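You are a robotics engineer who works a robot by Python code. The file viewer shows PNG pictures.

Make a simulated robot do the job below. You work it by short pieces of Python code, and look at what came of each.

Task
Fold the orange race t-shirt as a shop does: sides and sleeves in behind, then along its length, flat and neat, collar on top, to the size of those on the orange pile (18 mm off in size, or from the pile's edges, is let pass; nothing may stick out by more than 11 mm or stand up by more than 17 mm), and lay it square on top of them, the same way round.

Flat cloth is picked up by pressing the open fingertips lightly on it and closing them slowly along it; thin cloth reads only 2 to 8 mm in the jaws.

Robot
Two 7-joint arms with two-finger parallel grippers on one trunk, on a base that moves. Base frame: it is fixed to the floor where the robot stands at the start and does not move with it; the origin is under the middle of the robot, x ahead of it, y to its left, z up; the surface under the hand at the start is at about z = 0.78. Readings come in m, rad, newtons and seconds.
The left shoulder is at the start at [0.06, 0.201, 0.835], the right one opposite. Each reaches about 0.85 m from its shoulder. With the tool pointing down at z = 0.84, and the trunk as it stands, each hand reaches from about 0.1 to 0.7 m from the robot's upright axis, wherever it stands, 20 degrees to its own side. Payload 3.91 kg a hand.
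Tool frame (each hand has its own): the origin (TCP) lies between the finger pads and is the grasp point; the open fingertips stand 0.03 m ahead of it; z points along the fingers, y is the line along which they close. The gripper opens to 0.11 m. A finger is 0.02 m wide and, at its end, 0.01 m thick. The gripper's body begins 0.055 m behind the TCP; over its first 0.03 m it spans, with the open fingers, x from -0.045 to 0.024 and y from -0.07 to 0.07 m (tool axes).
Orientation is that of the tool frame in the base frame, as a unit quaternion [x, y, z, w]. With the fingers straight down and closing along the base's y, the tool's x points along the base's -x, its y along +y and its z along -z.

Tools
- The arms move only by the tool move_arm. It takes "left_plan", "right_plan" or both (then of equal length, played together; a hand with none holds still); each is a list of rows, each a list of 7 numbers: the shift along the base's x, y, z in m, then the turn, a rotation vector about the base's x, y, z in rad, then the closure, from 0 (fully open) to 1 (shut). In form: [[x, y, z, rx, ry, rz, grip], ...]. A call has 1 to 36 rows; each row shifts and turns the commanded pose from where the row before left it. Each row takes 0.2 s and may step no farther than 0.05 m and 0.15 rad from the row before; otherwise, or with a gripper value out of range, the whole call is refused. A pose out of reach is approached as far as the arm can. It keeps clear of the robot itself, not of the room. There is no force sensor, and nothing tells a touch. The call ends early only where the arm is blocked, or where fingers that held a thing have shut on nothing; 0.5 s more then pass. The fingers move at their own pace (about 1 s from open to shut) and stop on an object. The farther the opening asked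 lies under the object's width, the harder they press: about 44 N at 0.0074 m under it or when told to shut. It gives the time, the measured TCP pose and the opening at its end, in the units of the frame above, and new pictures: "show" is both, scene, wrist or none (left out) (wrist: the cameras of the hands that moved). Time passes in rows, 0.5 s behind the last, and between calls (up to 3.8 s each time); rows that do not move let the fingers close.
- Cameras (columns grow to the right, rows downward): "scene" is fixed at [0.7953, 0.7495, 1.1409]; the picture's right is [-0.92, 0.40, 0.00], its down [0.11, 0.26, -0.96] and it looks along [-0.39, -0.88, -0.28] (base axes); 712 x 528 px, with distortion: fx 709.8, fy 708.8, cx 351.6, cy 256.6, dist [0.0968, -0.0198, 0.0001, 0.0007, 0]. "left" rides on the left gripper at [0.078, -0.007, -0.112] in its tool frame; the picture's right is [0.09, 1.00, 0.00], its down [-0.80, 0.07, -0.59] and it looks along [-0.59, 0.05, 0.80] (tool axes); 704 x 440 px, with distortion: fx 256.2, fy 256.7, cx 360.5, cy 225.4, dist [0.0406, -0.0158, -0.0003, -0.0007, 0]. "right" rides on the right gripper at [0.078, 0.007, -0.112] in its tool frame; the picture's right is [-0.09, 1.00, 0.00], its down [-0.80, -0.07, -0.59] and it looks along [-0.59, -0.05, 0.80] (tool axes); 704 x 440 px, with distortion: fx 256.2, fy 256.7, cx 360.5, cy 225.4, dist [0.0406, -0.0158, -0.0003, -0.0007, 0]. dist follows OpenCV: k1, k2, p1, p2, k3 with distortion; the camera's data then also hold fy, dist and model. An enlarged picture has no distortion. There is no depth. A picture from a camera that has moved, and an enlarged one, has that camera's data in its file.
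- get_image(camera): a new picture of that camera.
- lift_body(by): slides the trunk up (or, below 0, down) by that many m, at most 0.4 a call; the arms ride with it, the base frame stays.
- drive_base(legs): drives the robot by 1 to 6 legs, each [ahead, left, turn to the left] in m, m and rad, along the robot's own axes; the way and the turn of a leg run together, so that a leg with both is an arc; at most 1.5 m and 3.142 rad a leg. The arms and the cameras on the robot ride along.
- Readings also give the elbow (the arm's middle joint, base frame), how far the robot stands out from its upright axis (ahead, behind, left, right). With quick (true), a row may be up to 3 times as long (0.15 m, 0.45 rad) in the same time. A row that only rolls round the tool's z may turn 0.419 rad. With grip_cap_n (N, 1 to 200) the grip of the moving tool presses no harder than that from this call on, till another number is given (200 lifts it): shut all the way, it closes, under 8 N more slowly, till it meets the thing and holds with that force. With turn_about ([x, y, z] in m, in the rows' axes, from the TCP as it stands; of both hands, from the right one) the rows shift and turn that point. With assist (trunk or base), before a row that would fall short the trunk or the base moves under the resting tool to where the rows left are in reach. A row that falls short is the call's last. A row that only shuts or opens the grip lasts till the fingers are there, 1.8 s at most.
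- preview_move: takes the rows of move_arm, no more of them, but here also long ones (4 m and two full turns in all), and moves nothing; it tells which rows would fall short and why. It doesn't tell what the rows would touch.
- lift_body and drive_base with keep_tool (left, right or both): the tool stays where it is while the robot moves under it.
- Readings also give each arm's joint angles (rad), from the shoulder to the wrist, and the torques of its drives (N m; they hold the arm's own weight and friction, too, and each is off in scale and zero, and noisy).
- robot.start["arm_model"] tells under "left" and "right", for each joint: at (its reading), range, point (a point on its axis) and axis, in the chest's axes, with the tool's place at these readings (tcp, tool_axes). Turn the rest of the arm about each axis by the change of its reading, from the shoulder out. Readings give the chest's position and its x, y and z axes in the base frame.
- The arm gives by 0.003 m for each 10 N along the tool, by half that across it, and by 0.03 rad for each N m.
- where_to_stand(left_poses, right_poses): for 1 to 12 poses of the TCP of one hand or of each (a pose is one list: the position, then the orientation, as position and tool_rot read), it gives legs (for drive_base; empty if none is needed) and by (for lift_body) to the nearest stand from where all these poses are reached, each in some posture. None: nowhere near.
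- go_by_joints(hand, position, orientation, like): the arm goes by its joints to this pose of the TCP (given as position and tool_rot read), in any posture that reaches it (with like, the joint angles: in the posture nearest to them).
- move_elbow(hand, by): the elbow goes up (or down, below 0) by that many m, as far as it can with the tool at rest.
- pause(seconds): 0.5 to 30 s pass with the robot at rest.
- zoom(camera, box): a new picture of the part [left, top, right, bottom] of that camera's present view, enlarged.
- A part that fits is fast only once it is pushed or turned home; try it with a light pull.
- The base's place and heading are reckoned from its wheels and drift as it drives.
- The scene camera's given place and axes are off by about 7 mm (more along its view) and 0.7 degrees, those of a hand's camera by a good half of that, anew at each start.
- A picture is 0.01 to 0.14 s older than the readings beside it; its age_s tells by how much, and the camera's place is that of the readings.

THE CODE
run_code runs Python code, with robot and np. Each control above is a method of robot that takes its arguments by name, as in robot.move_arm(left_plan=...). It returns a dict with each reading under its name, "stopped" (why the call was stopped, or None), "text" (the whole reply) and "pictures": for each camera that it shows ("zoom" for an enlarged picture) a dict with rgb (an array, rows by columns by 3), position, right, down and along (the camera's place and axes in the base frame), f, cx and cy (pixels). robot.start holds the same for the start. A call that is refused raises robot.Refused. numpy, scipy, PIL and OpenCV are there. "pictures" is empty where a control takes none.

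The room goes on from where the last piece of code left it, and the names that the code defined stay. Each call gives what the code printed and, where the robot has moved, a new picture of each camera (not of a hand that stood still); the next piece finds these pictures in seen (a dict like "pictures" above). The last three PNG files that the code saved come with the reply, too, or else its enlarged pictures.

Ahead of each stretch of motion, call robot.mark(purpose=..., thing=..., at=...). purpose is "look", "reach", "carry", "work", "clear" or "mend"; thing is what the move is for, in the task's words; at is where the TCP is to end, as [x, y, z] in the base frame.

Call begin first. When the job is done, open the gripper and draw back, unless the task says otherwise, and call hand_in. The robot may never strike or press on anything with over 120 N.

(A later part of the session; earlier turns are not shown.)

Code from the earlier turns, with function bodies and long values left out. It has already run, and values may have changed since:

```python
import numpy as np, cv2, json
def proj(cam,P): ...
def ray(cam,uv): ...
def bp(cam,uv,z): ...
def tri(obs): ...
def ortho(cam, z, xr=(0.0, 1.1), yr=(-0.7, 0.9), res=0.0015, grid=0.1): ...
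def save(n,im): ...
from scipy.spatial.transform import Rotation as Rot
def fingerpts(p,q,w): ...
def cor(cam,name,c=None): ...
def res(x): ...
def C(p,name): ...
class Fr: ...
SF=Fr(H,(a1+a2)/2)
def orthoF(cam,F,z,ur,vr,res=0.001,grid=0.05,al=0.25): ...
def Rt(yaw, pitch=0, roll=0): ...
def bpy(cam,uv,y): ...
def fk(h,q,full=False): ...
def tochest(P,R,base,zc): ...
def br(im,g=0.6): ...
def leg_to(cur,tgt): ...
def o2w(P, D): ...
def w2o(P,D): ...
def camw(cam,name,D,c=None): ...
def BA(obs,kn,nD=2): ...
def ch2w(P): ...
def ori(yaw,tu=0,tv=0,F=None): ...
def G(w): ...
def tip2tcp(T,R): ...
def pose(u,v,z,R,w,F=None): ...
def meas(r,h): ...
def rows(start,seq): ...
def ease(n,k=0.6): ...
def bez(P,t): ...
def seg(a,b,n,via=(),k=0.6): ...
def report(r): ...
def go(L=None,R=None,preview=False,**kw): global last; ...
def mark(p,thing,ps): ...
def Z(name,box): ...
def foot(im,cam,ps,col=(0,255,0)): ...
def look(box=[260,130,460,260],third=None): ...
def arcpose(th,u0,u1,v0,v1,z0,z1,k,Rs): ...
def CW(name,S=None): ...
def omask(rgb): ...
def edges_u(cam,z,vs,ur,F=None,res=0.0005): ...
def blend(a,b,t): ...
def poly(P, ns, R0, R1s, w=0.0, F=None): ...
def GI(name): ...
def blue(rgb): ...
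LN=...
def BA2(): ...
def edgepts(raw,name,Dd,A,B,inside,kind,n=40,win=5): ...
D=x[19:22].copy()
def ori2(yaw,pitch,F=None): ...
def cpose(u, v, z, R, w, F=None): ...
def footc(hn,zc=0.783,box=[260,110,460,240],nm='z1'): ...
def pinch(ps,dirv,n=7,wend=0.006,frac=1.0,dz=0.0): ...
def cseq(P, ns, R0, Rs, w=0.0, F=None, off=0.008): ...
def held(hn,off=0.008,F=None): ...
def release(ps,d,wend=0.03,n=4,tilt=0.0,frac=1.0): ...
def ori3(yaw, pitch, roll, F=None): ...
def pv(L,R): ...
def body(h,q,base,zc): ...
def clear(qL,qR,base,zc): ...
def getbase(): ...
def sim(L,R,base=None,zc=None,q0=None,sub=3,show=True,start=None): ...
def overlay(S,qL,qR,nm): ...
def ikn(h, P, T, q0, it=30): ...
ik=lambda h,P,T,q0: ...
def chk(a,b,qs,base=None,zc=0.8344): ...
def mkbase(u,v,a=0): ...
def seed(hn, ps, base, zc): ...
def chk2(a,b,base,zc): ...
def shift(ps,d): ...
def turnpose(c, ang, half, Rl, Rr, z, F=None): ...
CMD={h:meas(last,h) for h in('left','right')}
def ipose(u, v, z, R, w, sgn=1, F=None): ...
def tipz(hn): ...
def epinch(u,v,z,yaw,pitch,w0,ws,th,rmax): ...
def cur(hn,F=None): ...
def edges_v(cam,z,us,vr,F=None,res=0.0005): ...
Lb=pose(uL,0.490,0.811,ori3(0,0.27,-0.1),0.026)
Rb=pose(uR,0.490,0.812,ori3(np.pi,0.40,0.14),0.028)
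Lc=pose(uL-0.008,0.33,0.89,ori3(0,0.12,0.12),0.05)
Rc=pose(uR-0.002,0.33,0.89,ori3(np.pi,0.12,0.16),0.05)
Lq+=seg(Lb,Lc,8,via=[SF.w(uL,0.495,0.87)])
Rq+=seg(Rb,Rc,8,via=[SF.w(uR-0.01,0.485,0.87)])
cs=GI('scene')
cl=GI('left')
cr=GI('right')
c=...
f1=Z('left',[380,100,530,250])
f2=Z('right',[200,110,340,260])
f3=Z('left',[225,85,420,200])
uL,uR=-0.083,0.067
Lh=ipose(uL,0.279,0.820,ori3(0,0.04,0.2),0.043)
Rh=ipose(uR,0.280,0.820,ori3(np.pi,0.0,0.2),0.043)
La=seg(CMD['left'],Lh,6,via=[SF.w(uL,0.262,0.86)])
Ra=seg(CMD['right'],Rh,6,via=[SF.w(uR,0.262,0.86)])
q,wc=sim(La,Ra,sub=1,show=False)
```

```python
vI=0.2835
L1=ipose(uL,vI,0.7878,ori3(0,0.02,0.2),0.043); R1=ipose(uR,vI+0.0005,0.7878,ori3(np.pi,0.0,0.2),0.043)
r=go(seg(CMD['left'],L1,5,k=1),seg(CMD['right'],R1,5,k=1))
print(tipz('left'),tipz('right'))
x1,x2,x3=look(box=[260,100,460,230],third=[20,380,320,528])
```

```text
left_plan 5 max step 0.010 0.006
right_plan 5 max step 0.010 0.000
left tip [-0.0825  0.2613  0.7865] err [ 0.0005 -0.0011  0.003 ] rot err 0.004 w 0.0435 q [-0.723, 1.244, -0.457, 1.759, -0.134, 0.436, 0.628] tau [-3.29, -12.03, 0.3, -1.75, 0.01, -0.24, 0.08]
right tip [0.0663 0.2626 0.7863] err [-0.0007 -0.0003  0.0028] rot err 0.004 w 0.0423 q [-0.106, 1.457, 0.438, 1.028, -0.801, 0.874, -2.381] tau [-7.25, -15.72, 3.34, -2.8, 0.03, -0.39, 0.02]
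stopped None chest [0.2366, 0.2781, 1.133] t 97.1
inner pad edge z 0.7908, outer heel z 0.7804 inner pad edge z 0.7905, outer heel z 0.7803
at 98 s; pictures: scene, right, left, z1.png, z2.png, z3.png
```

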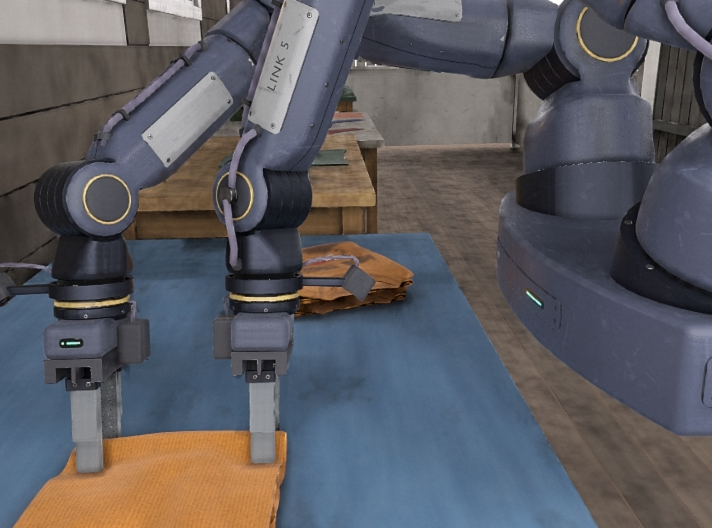

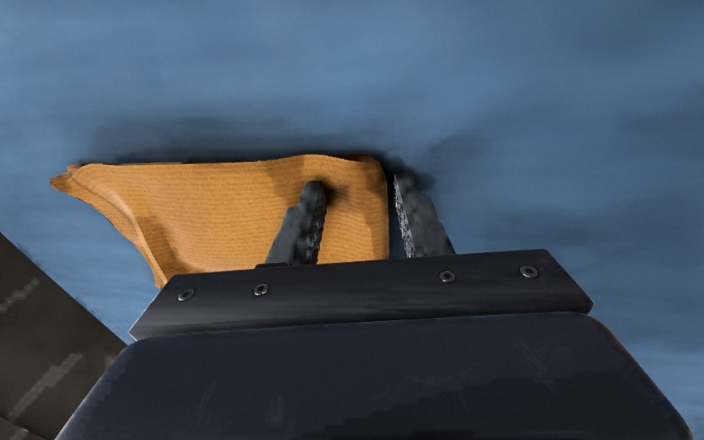

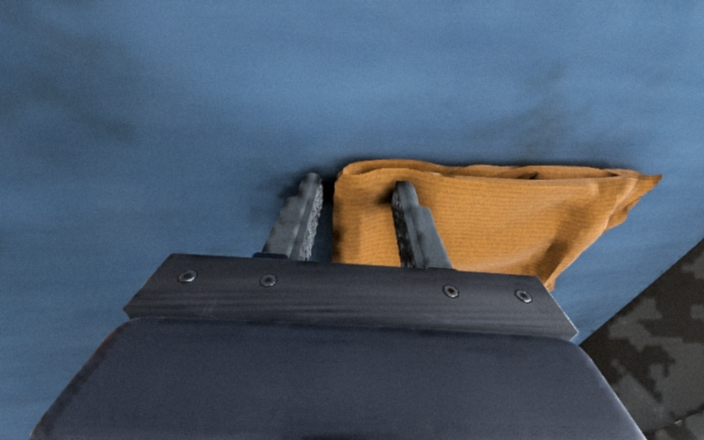

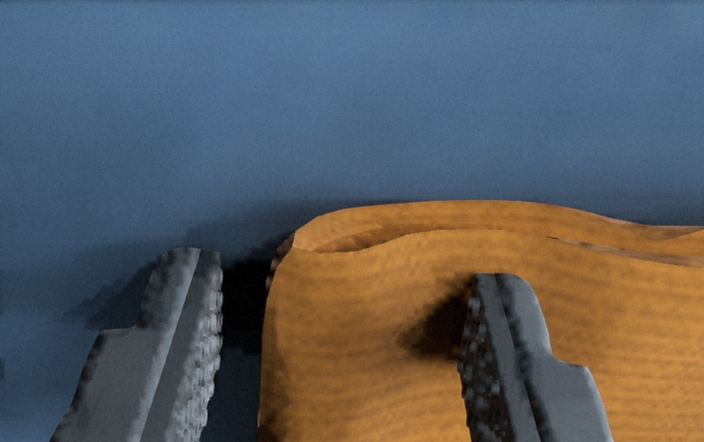

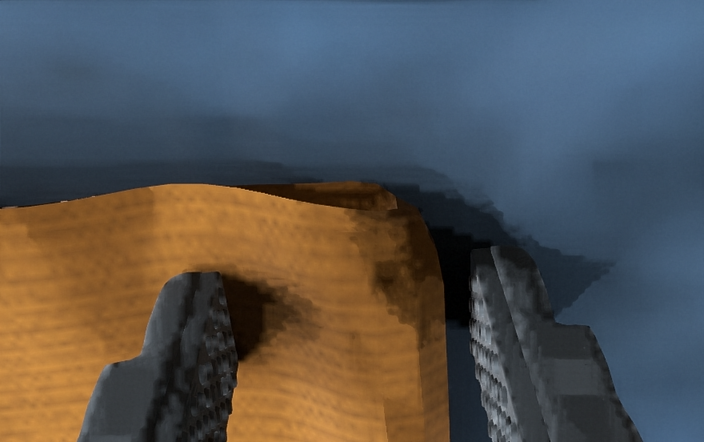

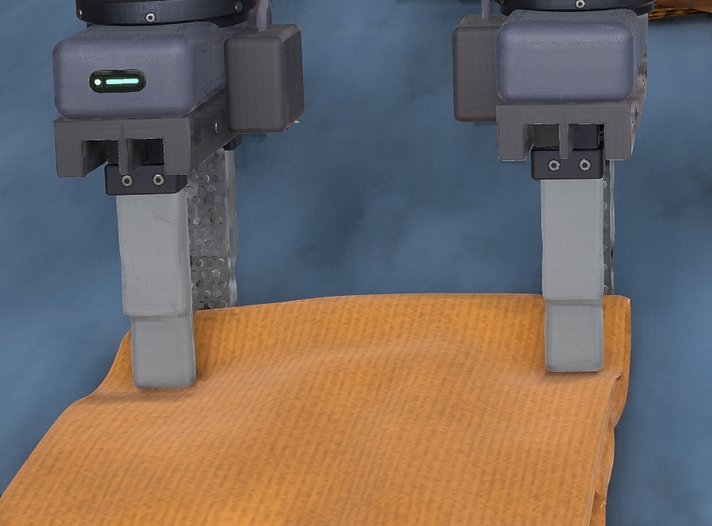

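```python
ws=[0.039,0.035,0.031,0.027,0.023,0.019,0.015,0.011,0.0,0.0]
Lp=epinch(uL,vI,0.7868,0,0.02,0.043,ws,0.0088,0.28); Rp=epinch(uR,vI+0.0005,0.7868,np.pi,0.0,0.043,ws,0.0088,0.28)
mark('work','pinch the folded end of the orange race t-shirt',Rp[-1])
r=go(Lp,Rp)
print(tipz('left'),tipz('right'))
x1,x2,x3=look(box=[260,100,460,230],third=[20,380,320,528])
```

```text
left_plan 10 max step 0.002 0.032
right_plan 10 max step 0.002 0.032
left tip [-0.0817  0.277   0.7876] err [ 0.0013 -0.0013  0.0023] rot err 0.005 w 0.0069 q [-0.764, 1.278, -0.506, 1.745, -0.147, 0.483, 0.656] tau [-3.83, -13.36, -0.15, -1.04, 0.08, 0.1, 0.1]
right tip [0.066  0.2782 0.7878] err [-0.001  -0.0005  0.0025] rot err 0.006 w 0.0074 q [-0.077, 1.471, 0.485, 1.026, -0.778, 0.836, -2.424] tau [-6.7, -15.83, 3.65, -2.52, 0.03, -0.38, -0.02]
stopped None chest [0.2364, 0.278, 1.1328] t 104.8
inner pad edge z 0.7886, outer heel z 0.7841 inner pad edge z 0.7888, outer heel z 0.7842
at 105 s; pictures: scene, right, left, z1.png, z2.png, z3.png
```

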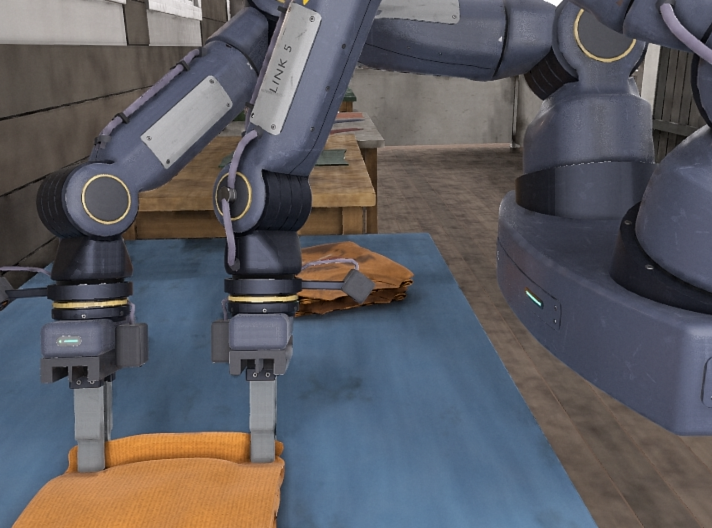

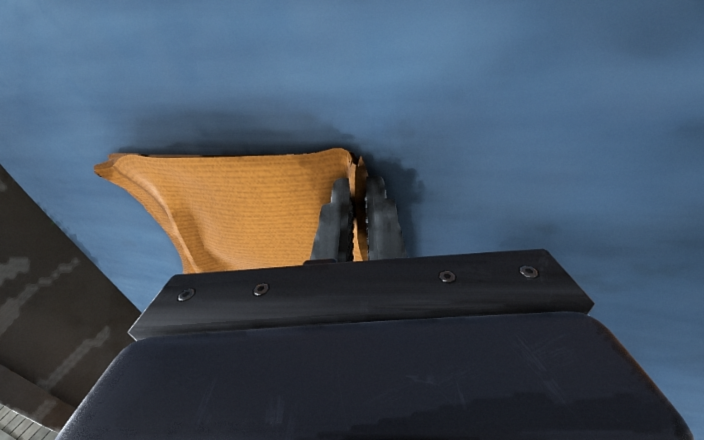

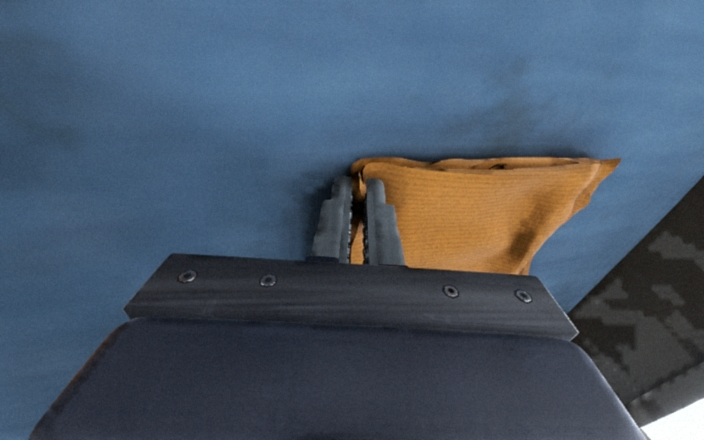

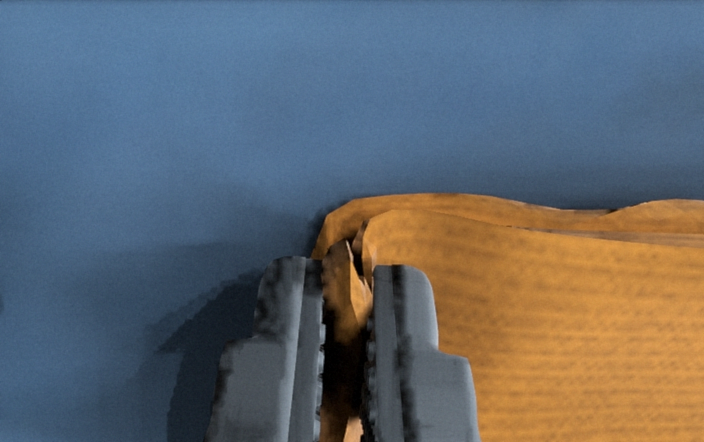

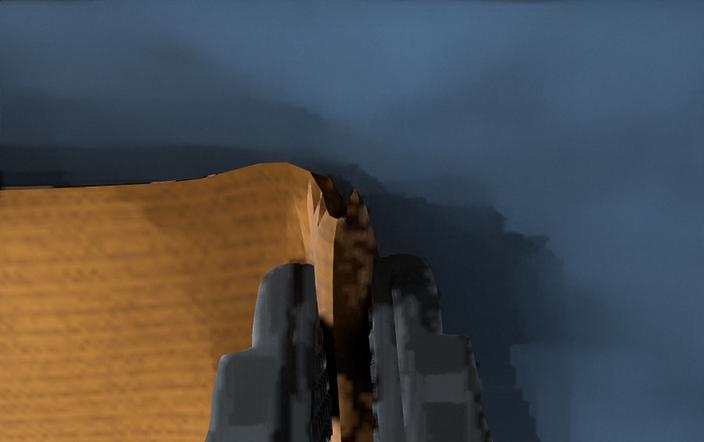

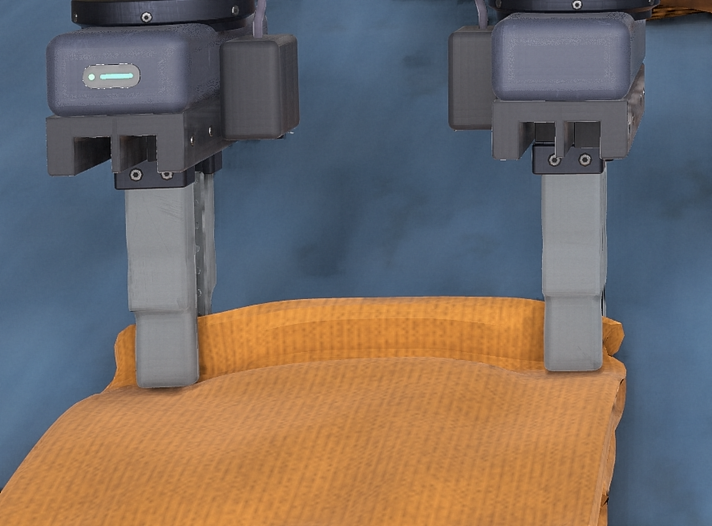

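```python
PF=Fr([0.426,-0.232],np.radians(3.0))
HALF=0.075
def both(c,z,ang,roll=0.0,pl=0.0,pr=0.0,half=HALF,w=0.0):
    # c: world xy of the middle between the tips; ang: turn from the pick-up; roll>0: fingers point to the hem half's side
    Rz=Rot.from_euler('z',ang); C0=np.r_[c[:2],z]; d=Rz.apply(SF.u)*half
    return (C0-d,Rz*ori3(0,pl,roll),w),(C0+d,Rz*ori3(np.pi,pr,roll),w)
ANG=PF.a-np.pi-SF.a; print(np.degrees(ANG))
def path(keys,ns):
    L=[];R=[]
    for a,b,n in zip(keys[:-1],keys[1:],ns):
        for t in np.arange(1,n+1)/n:
            k=np.array(a)*(1-t)+np.array(b)*t; l,r_=both(k[:2],*k[2:]); L.append(l);R.append(r_)
    return L,R
def sk(u,v,z,ang,roll=0,pl=0,pr=0): return [*SF.w(u,v,0)[:2],z,ang,roll,pl,pr]
def pk(u,v,z,roll=0,pl=0,pr=0,da=0): return [*PF.w(u,v,0)[:2],z,ANG+da,roll,pl,pr]
keys=[sk(-0.008,0.2785,0.7853,0,0.28,0.02,0),sk(-0.008,0.285,0.80,0,0.26,0.02,0),sk(-0.008,0.345,0.92,0,0.15,0.08,0.06),sk(-0.012,0.345,1.03,0,0.05,0.12,0.10),sk(-0.02,0.34,1.06,-0.05,0.0,0.1,0.08),
      sk(-0.09,0.33,1.065,-1.2,0,0,0),sk(-0.15,0.33,1.065,ANG+np.radians(15),0,0,0)]
L,R=path(keys,[1,1,1,1,3,3]); q,wc=sim(L,R,sub=3)
BB=mkbase(-0.52,-0.14,np.radians(-15))
def ride(ps,A,B):
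    Rz=Rot.from_euler('z',B[2]-A[2]); return (Rz.apply(ps[0]-np.r_[A[:2],0])+np.r_[B[:2],0],Rz*ps[1],ps[2])
st={'left':ride(L[-1],getbase(),BB),'right':ride(R[-1],getbase(),BB)}; print(PF.l(st['left'][0]),PF.l(st['right'][0]))
L,R=path([pk(0,0.15,1.04),pk(0,0.15,1.04),pk(0,0.09,1.02),pk(0,-0.085,0.845,-0.45),pk(0,-0.13,0.845,-0.4)],[1,1,3,1]); sim(L,R,base=BB,q0=q,start=st);
```

```text
-156.38648026221918
1 clr 0.031 3-2 err 0.000 0.000 [-0.74  1.23 -0.5   1.78 -0.15  0.47  0.63] [-0.11  1.47  0.48  1.   -0.78  0.87 -2.4 ]
2 clr 0.028 3-2 err 0.000 0.000 [-0.7   0.76 -0.57  2.   -0.24  0.53  0.44] [-0.36  1.35  0.48  0.88 -0.76  1.12 -2.26]
3 clr 0.022 3-2 err 0.000 0.000 [-0.8   0.42 -0.6   1.98 -0.25  0.8   0.39] [-0.48  1.24  0.47  0.75 -0.75  1.39 -2.26]
4 clr 0.023 3-2 err 0.000 0.000 [-0.79  0.33 -0.58  1.95 -0.23  0.91  0.31] [-0.52  1.22  0.46  0.69 -0.74  1.51 -2.23]
5 clr 0.035 3-2 err 0.000 0.000 [-0.69  0.25 -0.52  1.98 -0.25  0.95 -0.12] [-0.48  1.08  0.42  0.94 -0.68  1.45 -1.8 ]
6 clr 0.039 5-5 err 0.000 0.000 [-0.6   0.23 -0.48  1.97 -0.26  1.01 -0.55] [-0.46  0.93  0.37  1.19 -0.59  1.36 -1.38]
7 clr 0.038 5-5 err 0.000 0.000 [-0.54  0.23 -0.44  1.95 -0.29  1.05 -0.93] [-0.48  0.79  0.32  1.42 -0.51  1.26 -0.97]
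8 clr 0.037 5-5 err 0.000 0.000 [-0.47  0.25 -0.38  1.91 -0.29  1.05 -1.37] [-0.57  0.68  0.25  1.6  -0.43  1.18 -0.5 ]
9 clr 0.037 5-5 err 0.000 0.000 [-0.42  0.28 -0.31  1.87 -0.3   1.06 -1.77] [-0.71  0.61  0.17  1.73 -0.36  1.12 -0.02]
10 clr 0.036 2-3 err 0.000 0.000 [-0.4   0.31 -0.23  1.86 -0.31  1.07 -2.12] [-0.87  0.59  0.1   1.78 -0.29  1.08  0.47]
[0.1173 0.1004 1.065 ] [-0.0327  0.1006  1.065 ]
1 clr 0.038 2-3 err 0.000 0.000 [-0.42  0.17 -0.25  2.11 -0.37  0.96 -2.07] [-0.99  0.6   0.13  1.91 -0.27  0.97  0.63]
2 clr 0.040 5-5 err 0.000 0.000 [-0.45  0.37 -0.21  2.   -0.34  0.9  -1.99] [-0.86  0.56  0.09  2.   -0.32  0.9   0.51]
3 clr 0.040 5-5 err 0.000 0.000 [-0.5   0.71 -0.2   1.78 -0.34  0.94 -1.88] [-0.56  0.62  0.08  2.08 -0.28  0.68  0.21]
4 clr 0.040 5-5 err 0.000 0.000 [-0.52  1.04 -0.19  1.46 -0.32  1.09 -1.83] [-0.2   0.75  0.12  2.03 -0.25  0.59 -0.12]
5 clr 0.040 5-5 err 0.000 0.000 [-0.52  1.4  -0.19  0.99 -0.3   1.36 -1.83] [ 0.12  0.93  0.19  1.85 -0.22  0.66 -0.42]
6 clr 0.040 5-5 err 0.000 0.000 [-0.52  1.5  -0.17  0.76 -0.28  1.44 -1.85] [ 0.16  0.91  0.16  1.78 -0.25  0.72 -0.46]
at 105 s; pictures: none, as the robot has not moved
```

```python
keys=[sk(-0.008,0.2785,0.7853,0,0.28,0.02,0),sk(-0.008,0.284,0.80,0,0.26,0.02,0),sk(-0.008,0.345,0.91,0,0.15,0.08,0.05),sk(-0.010,0.36,0.99,0,0.06,0.12,0.09),sk(-0.016,0.36,1.045,-0.02,0.02,0.12,0.10),sk(-0.02,0.358,1.055,-0.05,0.0,0.11,0.09)]
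L,R=path(keys,[2,6,5,4,1]); print(pv(L,R))
mark('carry','folded orange race t-shirt to the pile',both(PF.w(0,-0.09,0),0.845,ANG,-0.45)[1])
r=go(L,R)
c=Z('scene',[0,130,400,528]); save('z1',c['rgb'])
```

```text
every row is in reach
left_plan 18 max step 0.021 0.037
right_plan 18 max step 0.021 0.037
left tip [-0.0945  0.3608  1.0547] err [ 0.0004 -0.001  -0.0003] rot err 0.005 w 0.0066 q [-0.761, 0.302, -0.578, 1.972, -0.262, 0.888, 0.298] tau [-3.02, -5.84, 1.73, -5.17, -0.01, -0.18, 0.13]
right tip [0.0541 0.3533 1.0558] err [-0.0008 -0.001   0.0008] rot err 0.001 w 0.0072 q [-0.552, 1.246, 0.463, 0.651, -0.759, 1.517, -2.222] tau [-6.17, -19.03, 2.53, -5.22, -0.15, -0.15, 0.0]
stopped None chest [0.2369, 0.2792, 1.1318] t 109.6
at 110 s; pictures: scene, right, left, z1.png
```

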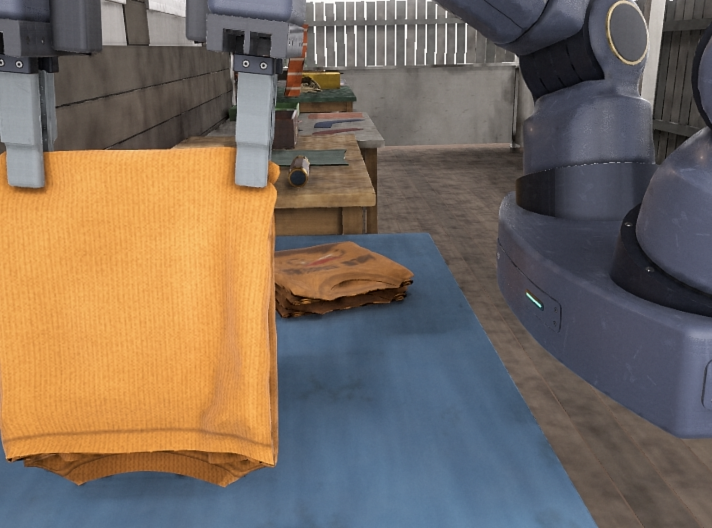

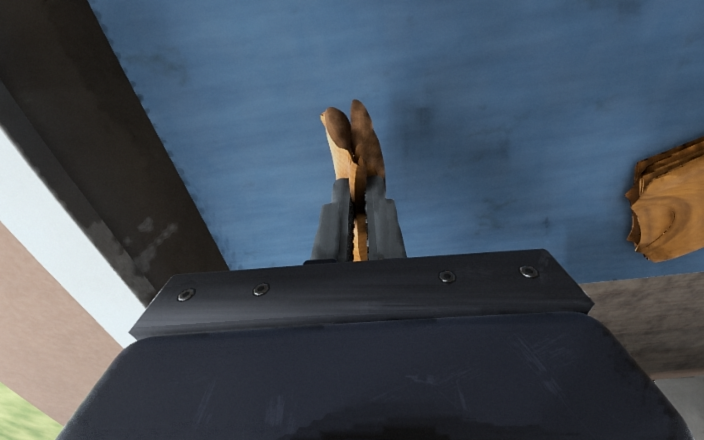

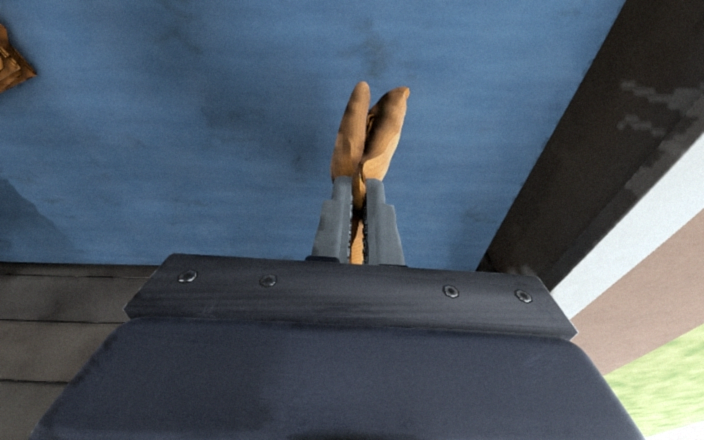

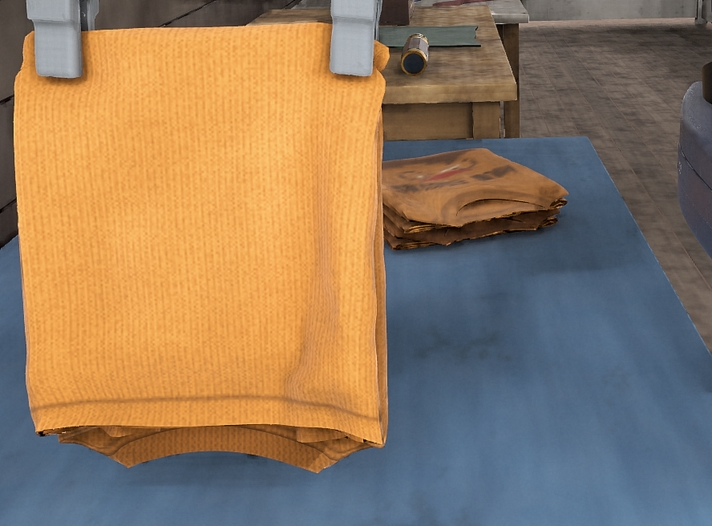

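```python
S14=dict(seen); cs=camw(S14['scene'],'scene',D)
def bpv(cam,uv,v,F=None):
    F=F or SF; r_=ray(cam,uv); t=(v-F.l(cam['position'])[1])/(r_@F.v); return F.l(cam['position']+r_*t[:,None])
print(bpv(cs,[(8,460),(140,451),(275,465),(140,150)],0.372),bpv(cs,[(80,485),(221,488),(150,471)],0.348))
k0=np.array(keys[-1]); k1=np.array(sk(-0.165,0.365,1.068,ANG+np.radians(15),0,0,0)); km=np.array(sk(-0.09,0.33,1.068,(k0[3]+k1[3])/2,0,0,0))
L=[];R=[]
for t in ease(24,0.7):
    k=bez([k0,km,k1],t); l,r_=both(k[:2],*k[2:]); L.append(l);R.append(r_)
print(pv(L,R)); q,wc=sim(L,R,sub=1,show=False); print(wc,q)
r=go(L,R)
```

```text
[[ 0.0894  0.372   0.8557]
 [-0.0037  0.372   0.8578]
 [-0.1017  0.372   0.8414]
 [-0.0246  0.372   1.079 ]] [[ 0.0512  0.348   0.8164]
 [-0.0562  0.348   0.8077]
 [-0.0026  0.348   0.8256]]
every row is in reach
0.029927136453910083 {'left': array([-0.37  ,  0.2327, -0.2734,  1.9019, -0.3251,  1.0767, -2.2022]), 'right': array([-0.9314,  0.6489,  0.128 ,  1.7113, -0.2784,  1.1114,  0.5383])}
left_plan 24 max step 0.006 0.136
right_plan 24 max step 0.018 0.136
left tip [-0.1069  0.4112  1.0685] err [-0.0005 -0.0006  0.0005] rot err 0.006 w 0.0063 q [-0.337, 0.23, -0.23, 1.899, -0.335, 1.087, -2.19] tau [-3.05, -7.27, 2.21, -5.49, -0.2, -0.23, 0.04]
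right tip [-0.2245  0.317   1.0688] err [-0.0009 -0.0012  0.0008] rot err 0.005 w 0.0067 q [-0.925, 0.639, 0.14, 1.723, -0.286, 1.107, 0.545] tau [-3.3, -10.35, 1.58, -5.6, 0.19, 0.04, 0.08]
stopped None chest [0.236, 0.2796, 1.1329] t 115.0
at 115 s; pictures: scene, right, left
```

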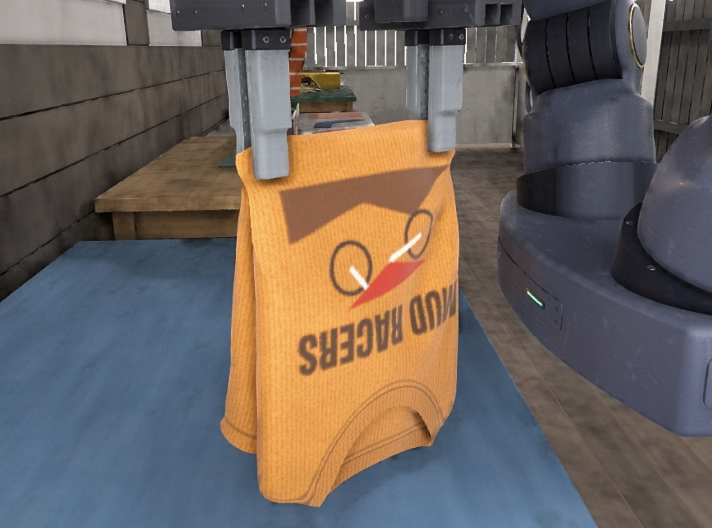

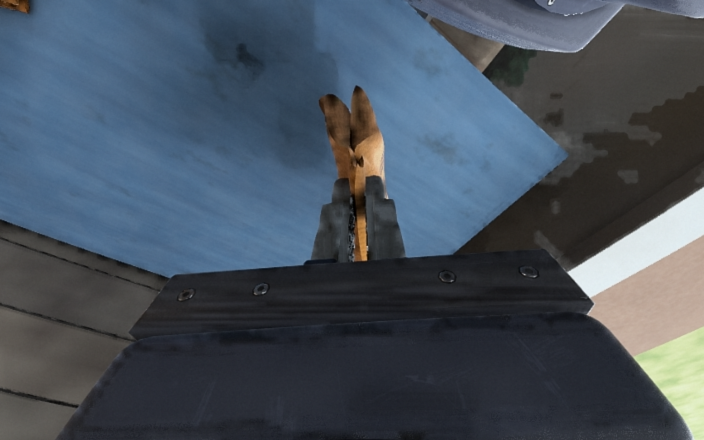

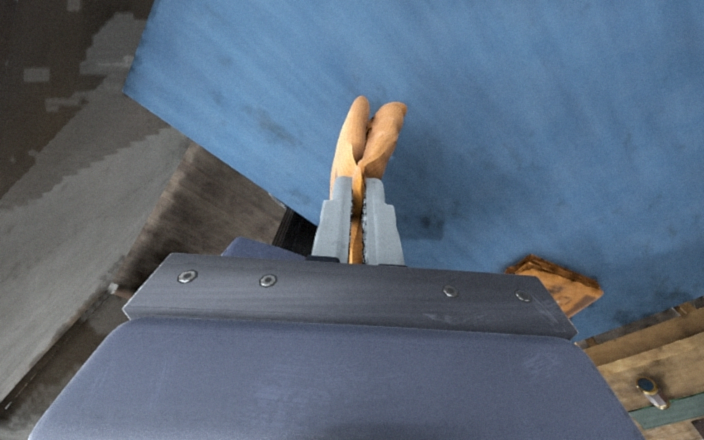

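```python
S15=dict(seen)
B0=getbase(); leg=leg_to(B0,mkbase(-0.525,-0.135,np.radians(-15))); print(leg)
mark('carry','folded orange race t-shirt to the pile',both(PF.w(0,-0.09,0),0.845,ANG,-0.45)[1])
r=robot.drive_base(legs=[leg]); last=r
CMD={h:(*meas(last,h)[:2],0.0) for h in('left','right')}; report(r); print(SF.l([*getbase()[:2],0]),np.degrees(getbase()[2]-SF.a))
print(PF.l(CMD['left'][0]),PF.l(CMD['right'][0]))
```

```text
[0.021316924423686875, -0.33260944488995464, -0.2630489946983105]
left tip [-0.0876 -0.0329  1.0683] err [0. 0. 0.] rot err 0.000 w 0.0063 q [-0.337, 0.229, -0.23, 1.902, -0.335, 1.086, -2.189] tau [-2.74, -7.17, 2.09, -5.73, -0.14, -0.17, 0.06]
right tip [-0.2246 -0.094   1.0687] err [0. 0. 0.] rot err 0.000 w 0.0067 q [-0.923, 0.641, 0.14, 1.721, -0.286, 1.107, 0.543] tau [-2.88, -10.42, 1.7, -5.59, 0.12, 0.07, 0.03]
stopped None chest [0.0995, -0.0289, 1.1329] t 117.6
[-0.5248 -0.14    0.    ] -14.652727695680612
[0.1223 0.1403 1.0683] [-0.0277  0.1392  1.0687]
at 118 s; pictures: scene, right, left
```

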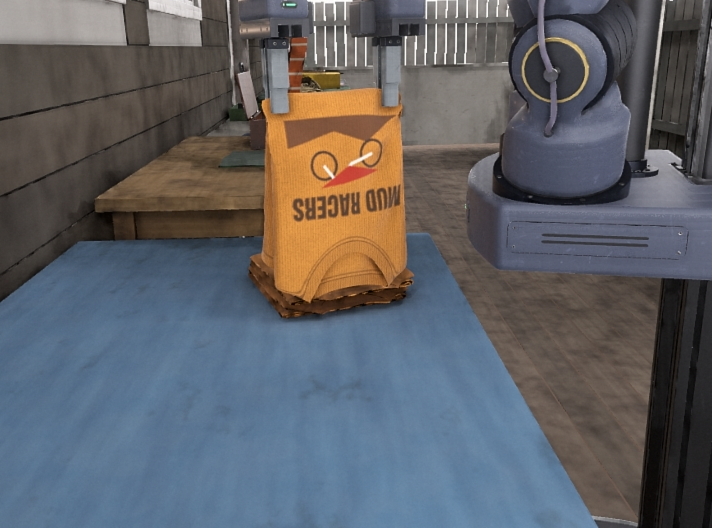

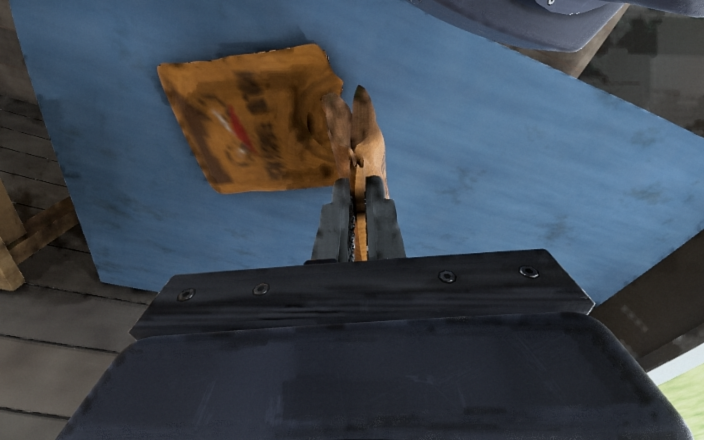

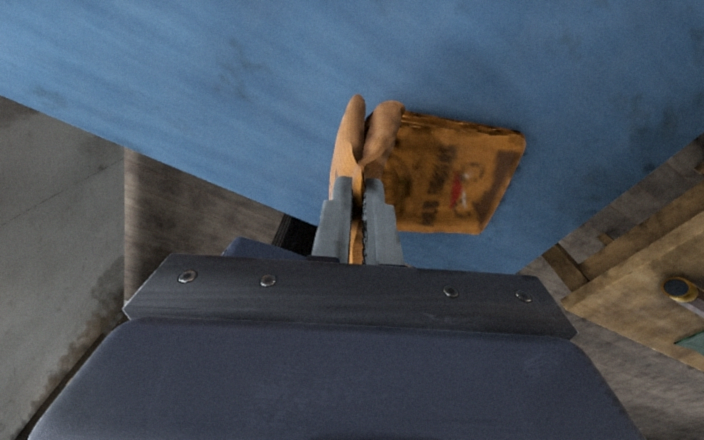

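```python
S16=dict(seen)
cl=camw(S16['left'],'left',D); cr=camw(S16['right'],'right',D); cs=camw(S16['scene'],'scene',D)
zl=Z('left',[330,70,560,260]); zr=Z('right',[140,20,400,220])
save('z1',orthoF(zl,PF,0.815,(-0.14,0.14),(-0.16,0.18),res=0.0005,grid=0.02,al=0.15))
save('z2',orthoF(zr,PF,0.815,(-0.14,0.14),(-0.16,0.18),res=0.0005,grid=0.02,al=0.15))
zs=Z('scene',[230,60,440,330]); im=zs['rgb'].copy()
for hn in('left','right'): foot(im,zs,meas(last,hn))
save('z3',im)
for n in('left','right'):
    for k,(a,b,ins,kind) in LN.items():
        if kind!='tab': continue
        e=edgepts(S16[n],n,D,SF.w(*a,0.78),SF.w(*b,0.78),SF.u*ins[0]+SF.v*ins[1],kind,win=8)
        if len(e)>=3: print(n,k,len(e),np.round(SF.l(bp(camw(S16[n],n,D),e,0.78))[[0,len(e)//2,-1]][:,:2],4).tolist())
```

```text
left tN 10 [[-0.3493, 0.1586], [-0.3493, 0.3009], [-0.3502, 0.4151]]
left tR 13 [[-0.089, -0.5407], [0.0098, -0.541], [0.1085, -0.5413]]
right tN 14 [[-0.3486, -0.0406], [-0.3526, 0.2709], [-0.3543, 0.4399]]
right tL 13 [[-0.1862, 0.6705], [-0.0857, 0.6722], [0.014, 0.672]]
right tR 27 [[-0.1713, -0.5463], [0.0427, -0.5446], [0.3242, -0.5454]]
at 119 s; pictures: z1.png, z2.png, z3.png
```

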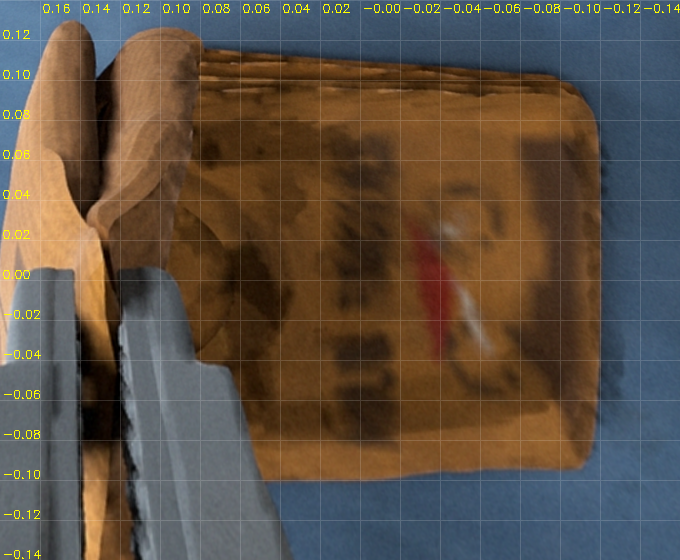

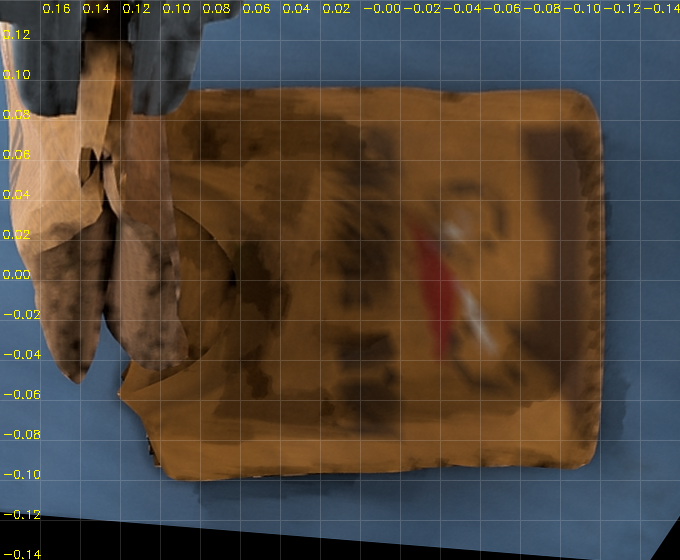

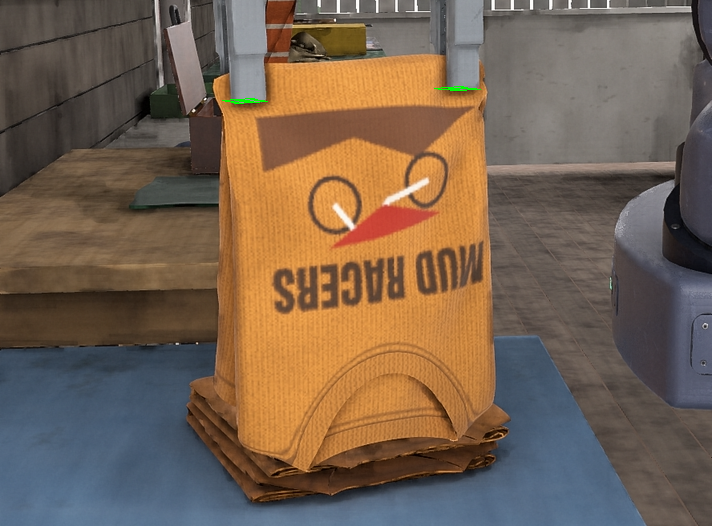

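```python
for v in(0.145,0.155,0.165):
    print(v,np.round(bpv(zs,[(305,472),(457,440),(240,445),(495,408),(375,444),(350,60),(216,90),(486,88)],v,PF),4).tolist())
print('hem far corner',bpv(zs,[(214,392)],0.105,PF),bpv(zs,[(214,392)],0.115,PF))
for z in(0.84,0.86): print(z,PF.l(bp(cl,[(358,96),(403,103)],z)),PF.l(bp(cr,[(359,86),(322,97)],z)))
c=Z('scene',[240,230,430,330]); save('z1',c['rgb'])
c=Z('left',[310,80,430,200]); save('z2',c['rgb'])
c=Z('right',[300,70,420,200]); save('z3',c['rgb'])
```

```text
0.145 [[0.092, 0.145, 0.82], [-0.0247, 0.145, 0.8241], [0.1373, 0.145, 0.8466], [-0.0556, 0.145, 0.8433], [0.0395, 0.145, 0.8315], [0.052, 0.145, 1.0903], [0.1418, 0.145, 1.0759], [-0.0469, 0.145, 1.0683]]
0.155 [[0.096, 0.155, 0.8239], [-0.0193, 0.155, 0.828], [0.1407, 0.155, 0.8502], [-0.0498, 0.155, 0.8469], [0.0441, 0.155, 0.8352], [0.0564, 0.155, 1.091], [0.1452, 0.155, 1.0767], [-0.0412, 0.155, 1.0692]]
0.165 [[0.1, 0.165, 0.8278], [-0.0139, 0.165, 0.8318], [0.1441, 0.165, 0.8538], [-0.044, 0.165, 0.8506], [0.0487, 0.165, 0.839], [0.0609, 0.165, 1.0916], [0.1486, 0.165, 1.0775], [-0.0356, 0.165, 1.0701]]
hem far corner [[0.1402 0.105  0.8728]] [[0.1435 0.115  0.8759]]
0.84 [[0.1322 0.144  0.84  ]
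 [0.1294 0.0845 0.84  ]] [[-0.0536  0.1428  0.84  ]
 [-0.045   0.0938  0.84  ]]
0.86 [[0.1359 0.1441 0.86  ]
 [0.1332 0.0879 0.86  ]] [[-0.0564  0.1429  0.86  ]
 [-0.0482  0.0966  0.86  ]]
at 119 s; pictures: z1.png, z2.png, z3.png
```

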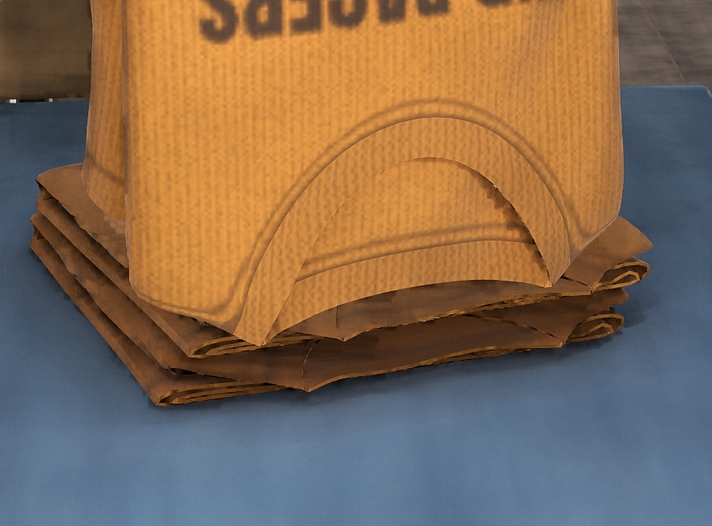

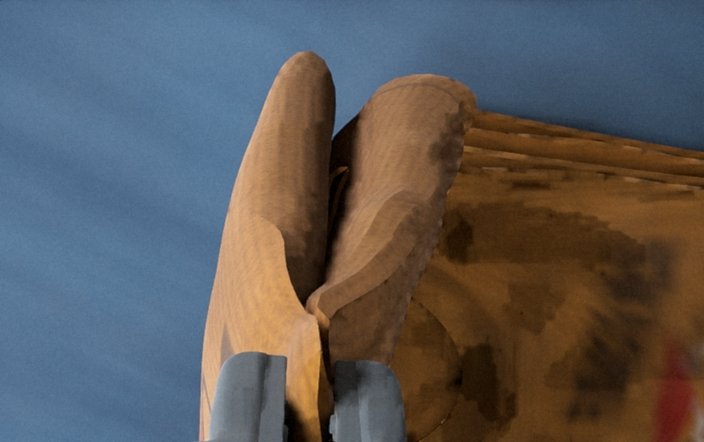

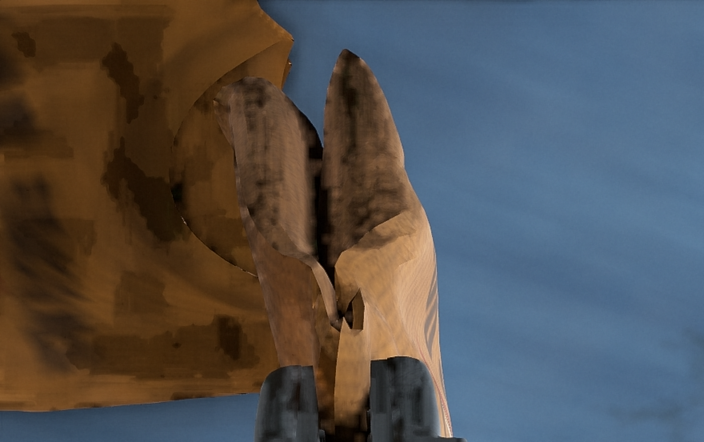

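```python
g1=Z('scene',[240,230,430,330]); g2=Z('left',[310,80,430,200]); g3=Z('right',[300,70,420,200])
c14={n:camw(S14[n],n,D) for n in S14}; c15={n:camw(S15[n],n,D) for n in S15}
for nm_,o in(('S14 hem near',[(c14['scene'],(275,465)),(c14['left'],(408,88))]),('S14 hem far',[(c14['scene'],(8,460)),(c14['right'],(321,117))]),
             ('S15 hem far',[(c15['scene'],(221,430)),(c15['left'],(403,103))]),('S15 shoulder far',[(c15['scene'],(259,492)),(c15['left'],(360,96))]),('S15 shoulder near',[(c15['scene'],(455,418)),(c15['right'],(359,86))])):
    p,e=tri(o); print(nm_,SF.l(p),e)
for nm_,o in(('S16 hem far',[(g1,(82,200)),(g2,(450,80))]),('S16 shoulder far',[(g1,(131,292)),(g2,(308,52))]),('S16 shoulder near',[(g1,(621,214)),(g3,(346,49))])):
    p,e=tri(o); print(nm_,PF.l(p),e)
# the same cloth points from the two stands (the hands kept their pose on the robot)
def back(cam,A,B):
    Rz=Rot.from_euler('z',B[2]-A[2]); o=dict(cam); o['position']=Rz.apply(cam['position']-np.r_[A[:2],0])+np.r_[B[:2],0]
    for k in('right','down','along'): o[k]=Rz.apply(cam[k])
    return o
c15b=back(c15['scene'],B0,getbase())
for nm_,a,b in(('collar tip far',(318,507),(262,346)),('collar tip near',(430,446),(551,287)),('hem far',(221,430),(82,200))):
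    p,e=tri([(c15b,a),(g1,b)]); print(nm_,PF.l(p),e)
```

```text
S14 hem near [-0.1048  0.4135  0.868 ] [array([-1.3, -0.3]), array([ 0.2, -1. ])]
S14 hem far [0.0768 0.3956 0.8702] [array([ 1.2, -0.4]), array([-0.4, -0.5])]
S15 hem far [-0.0651  0.3812  0.8774] [array([ 0.2, -0. ]), array([ 0.1, -0.1])]
S15 shoulder far [-0.0964  0.4205  0.8526] [array([ 2.5, -0.8]), array([ 0.7, -1.4])]
S15 shoulder near [-0.2483  0.3041  0.8379] [array([-1.4, -0.2]), array([ 0.7, -0.7])]
S16 hem far [0.1368 0.0973 0.8683] [array([ 4.3, -0.9]), array([ 1.9, -4.9])]
S16 shoulder far [0.1366 0.1441 0.8477] [array([ 3.1, -0.7]), array([ 1.1, -3.4])]
S16 shoulder near [-0.056   0.1424  0.8466] [array([-0.6, -0.1]), array([ 0.3, -0.7])]
collar tip far [0.0894 0.1412 0.8185] [array([ 0.4, -0.5]), array([-0.9,  0.8])]
collar tip near [-0.0255  0.1442  0.8231] [array([ 0.1, -0.2]), array([-0.3,  0.3])]
hem far [0.1252 0.0641 0.8592] [array([-2.8,  2.8]), array([ 6.1, -4.8])]
at 119 s; pictures: 218_zoom.png, 219_zoom.png, 220_zoom.png
```

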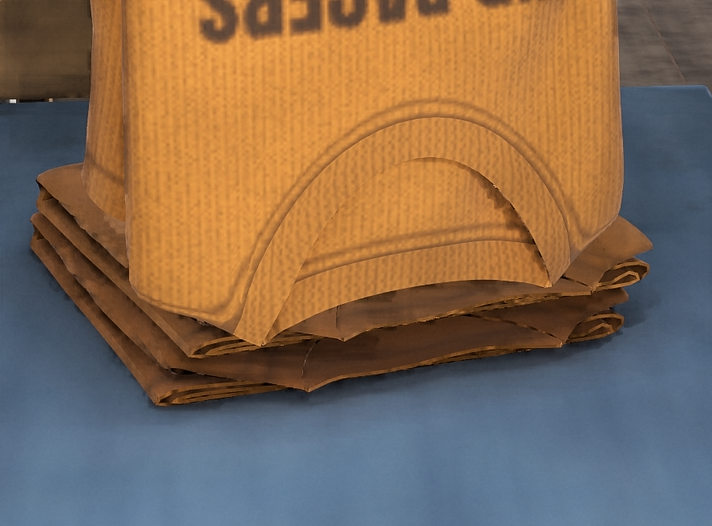

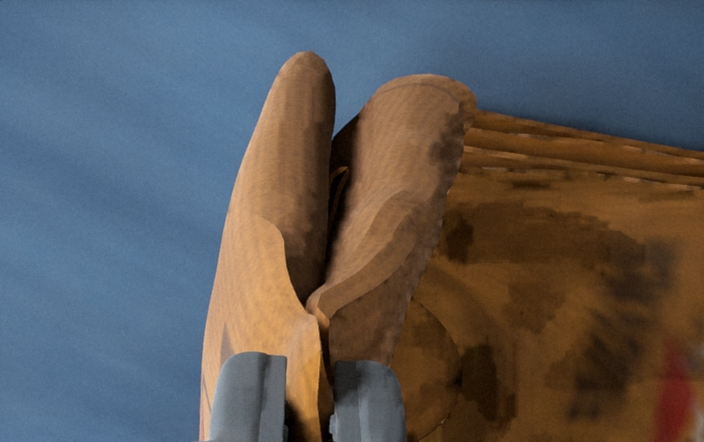

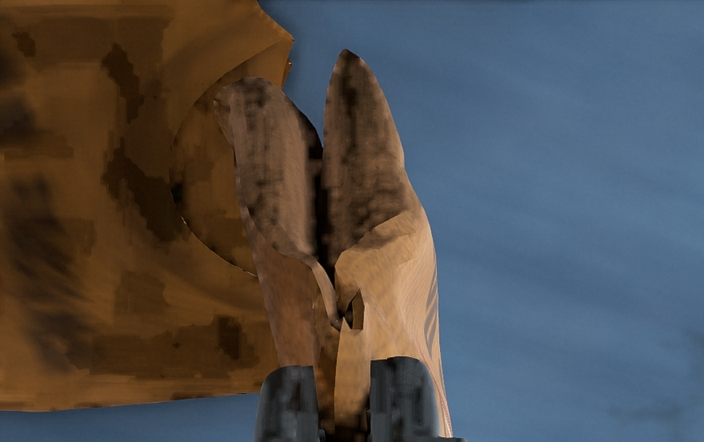

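```python
from scipy.interpolate import PchipInterpolator
def spl(keys,ns):
    K=np.array(keys,float); t=np.r_[0,np.cumsum(ns)]; f=PchipInterpolator(t,K); L=[];R=[]
    for i in range(1,t[-1]+1):
        k=f(i); l,r_=both(k[:2],*k[2:]); L.append(l);R.append(r_)
    return L,R
c0=(CMD['left'][0]+CMD['right'][0])/2; dl=CMD['right'][0]-CMD['left'][0]; a0=(np.arctan2(dl[1],dl[0])-SF.a-ANG+np.pi)%(2*np.pi)-np.pi; print(a0)
keys=[[*c0,ANG+a0,0,0,0],pk(0.047,0.20,1.055),pk(0.046,0.222,1.034),pk(0.034,0.205,1.014,-0.02),pk(0.014,0.165,0.989,-0.05),pk(0.005,0.13,0.986,-0.08),pk(0.004,0.095,0.984,-0.11),pk(0.004,0.055,0.952,-0.17)]
L,R=spl(keys,[5,3,2,3,3,3,4]); print(pv(L,R)); q,wc=sim(L,R,sub=1,show=False); print(wc,q)
mark('carry','folded orange race t-shirt onto the pile',both(PF.w(0,-0.07,0),0.84,ANG,-0.45)[1])
r=go(L,R)
c=Z('scene',[220,150,460,380]); save('z1',c['rgb'])
c=Z('right',[240,40,480,220]); save('z2',c['rgb'])
c=Z('left',[240,40,480,220]); save('z3',c['rgb'])
```

```text
0.007471738624124313
every row is in reach
0.02575391815811732 {'left': array([-0.4626,  0.7015, -0.202 ,  1.8187, -0.374 ,  0.9211, -1.8925]), 'right': array([-0.5552,  0.6709,  0.1252,  2.0682, -0.3028,  0.6483,  0.2771])}
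left_plan 23 max step 0.019 0.017
right_plan 23 max step 0.019 0.017
left tip [-0.0939 -0.1288  0.9517] err [-0.0008 -0.0004 -0.0003] rot err 0.002 w 0.0063 q [-0.463, 0.696, -0.197, 1.826, -0.38, 0.922, -1.881] tau [-3.73, -12.65, 1.51, -4.03, -0.18, 0.03, 0.01]
right tip [-0.231  -0.1884  0.9522] err [-0.0004  0.0001  0.0002] rot err 0.002 w 0.0066 q [-0.562, 0.665, 0.122, 2.073, -0.3, 0.646, 0.279] tau [-4.07, -10.21, 1.9, -3.67, 0.15, 0.09, 0.07]
stopped None chest [0.0996, -0.0293, 1.1332] t 124.2
at 124 s; pictures: scene, right, left, z1.png, z2.png, z3.png
```

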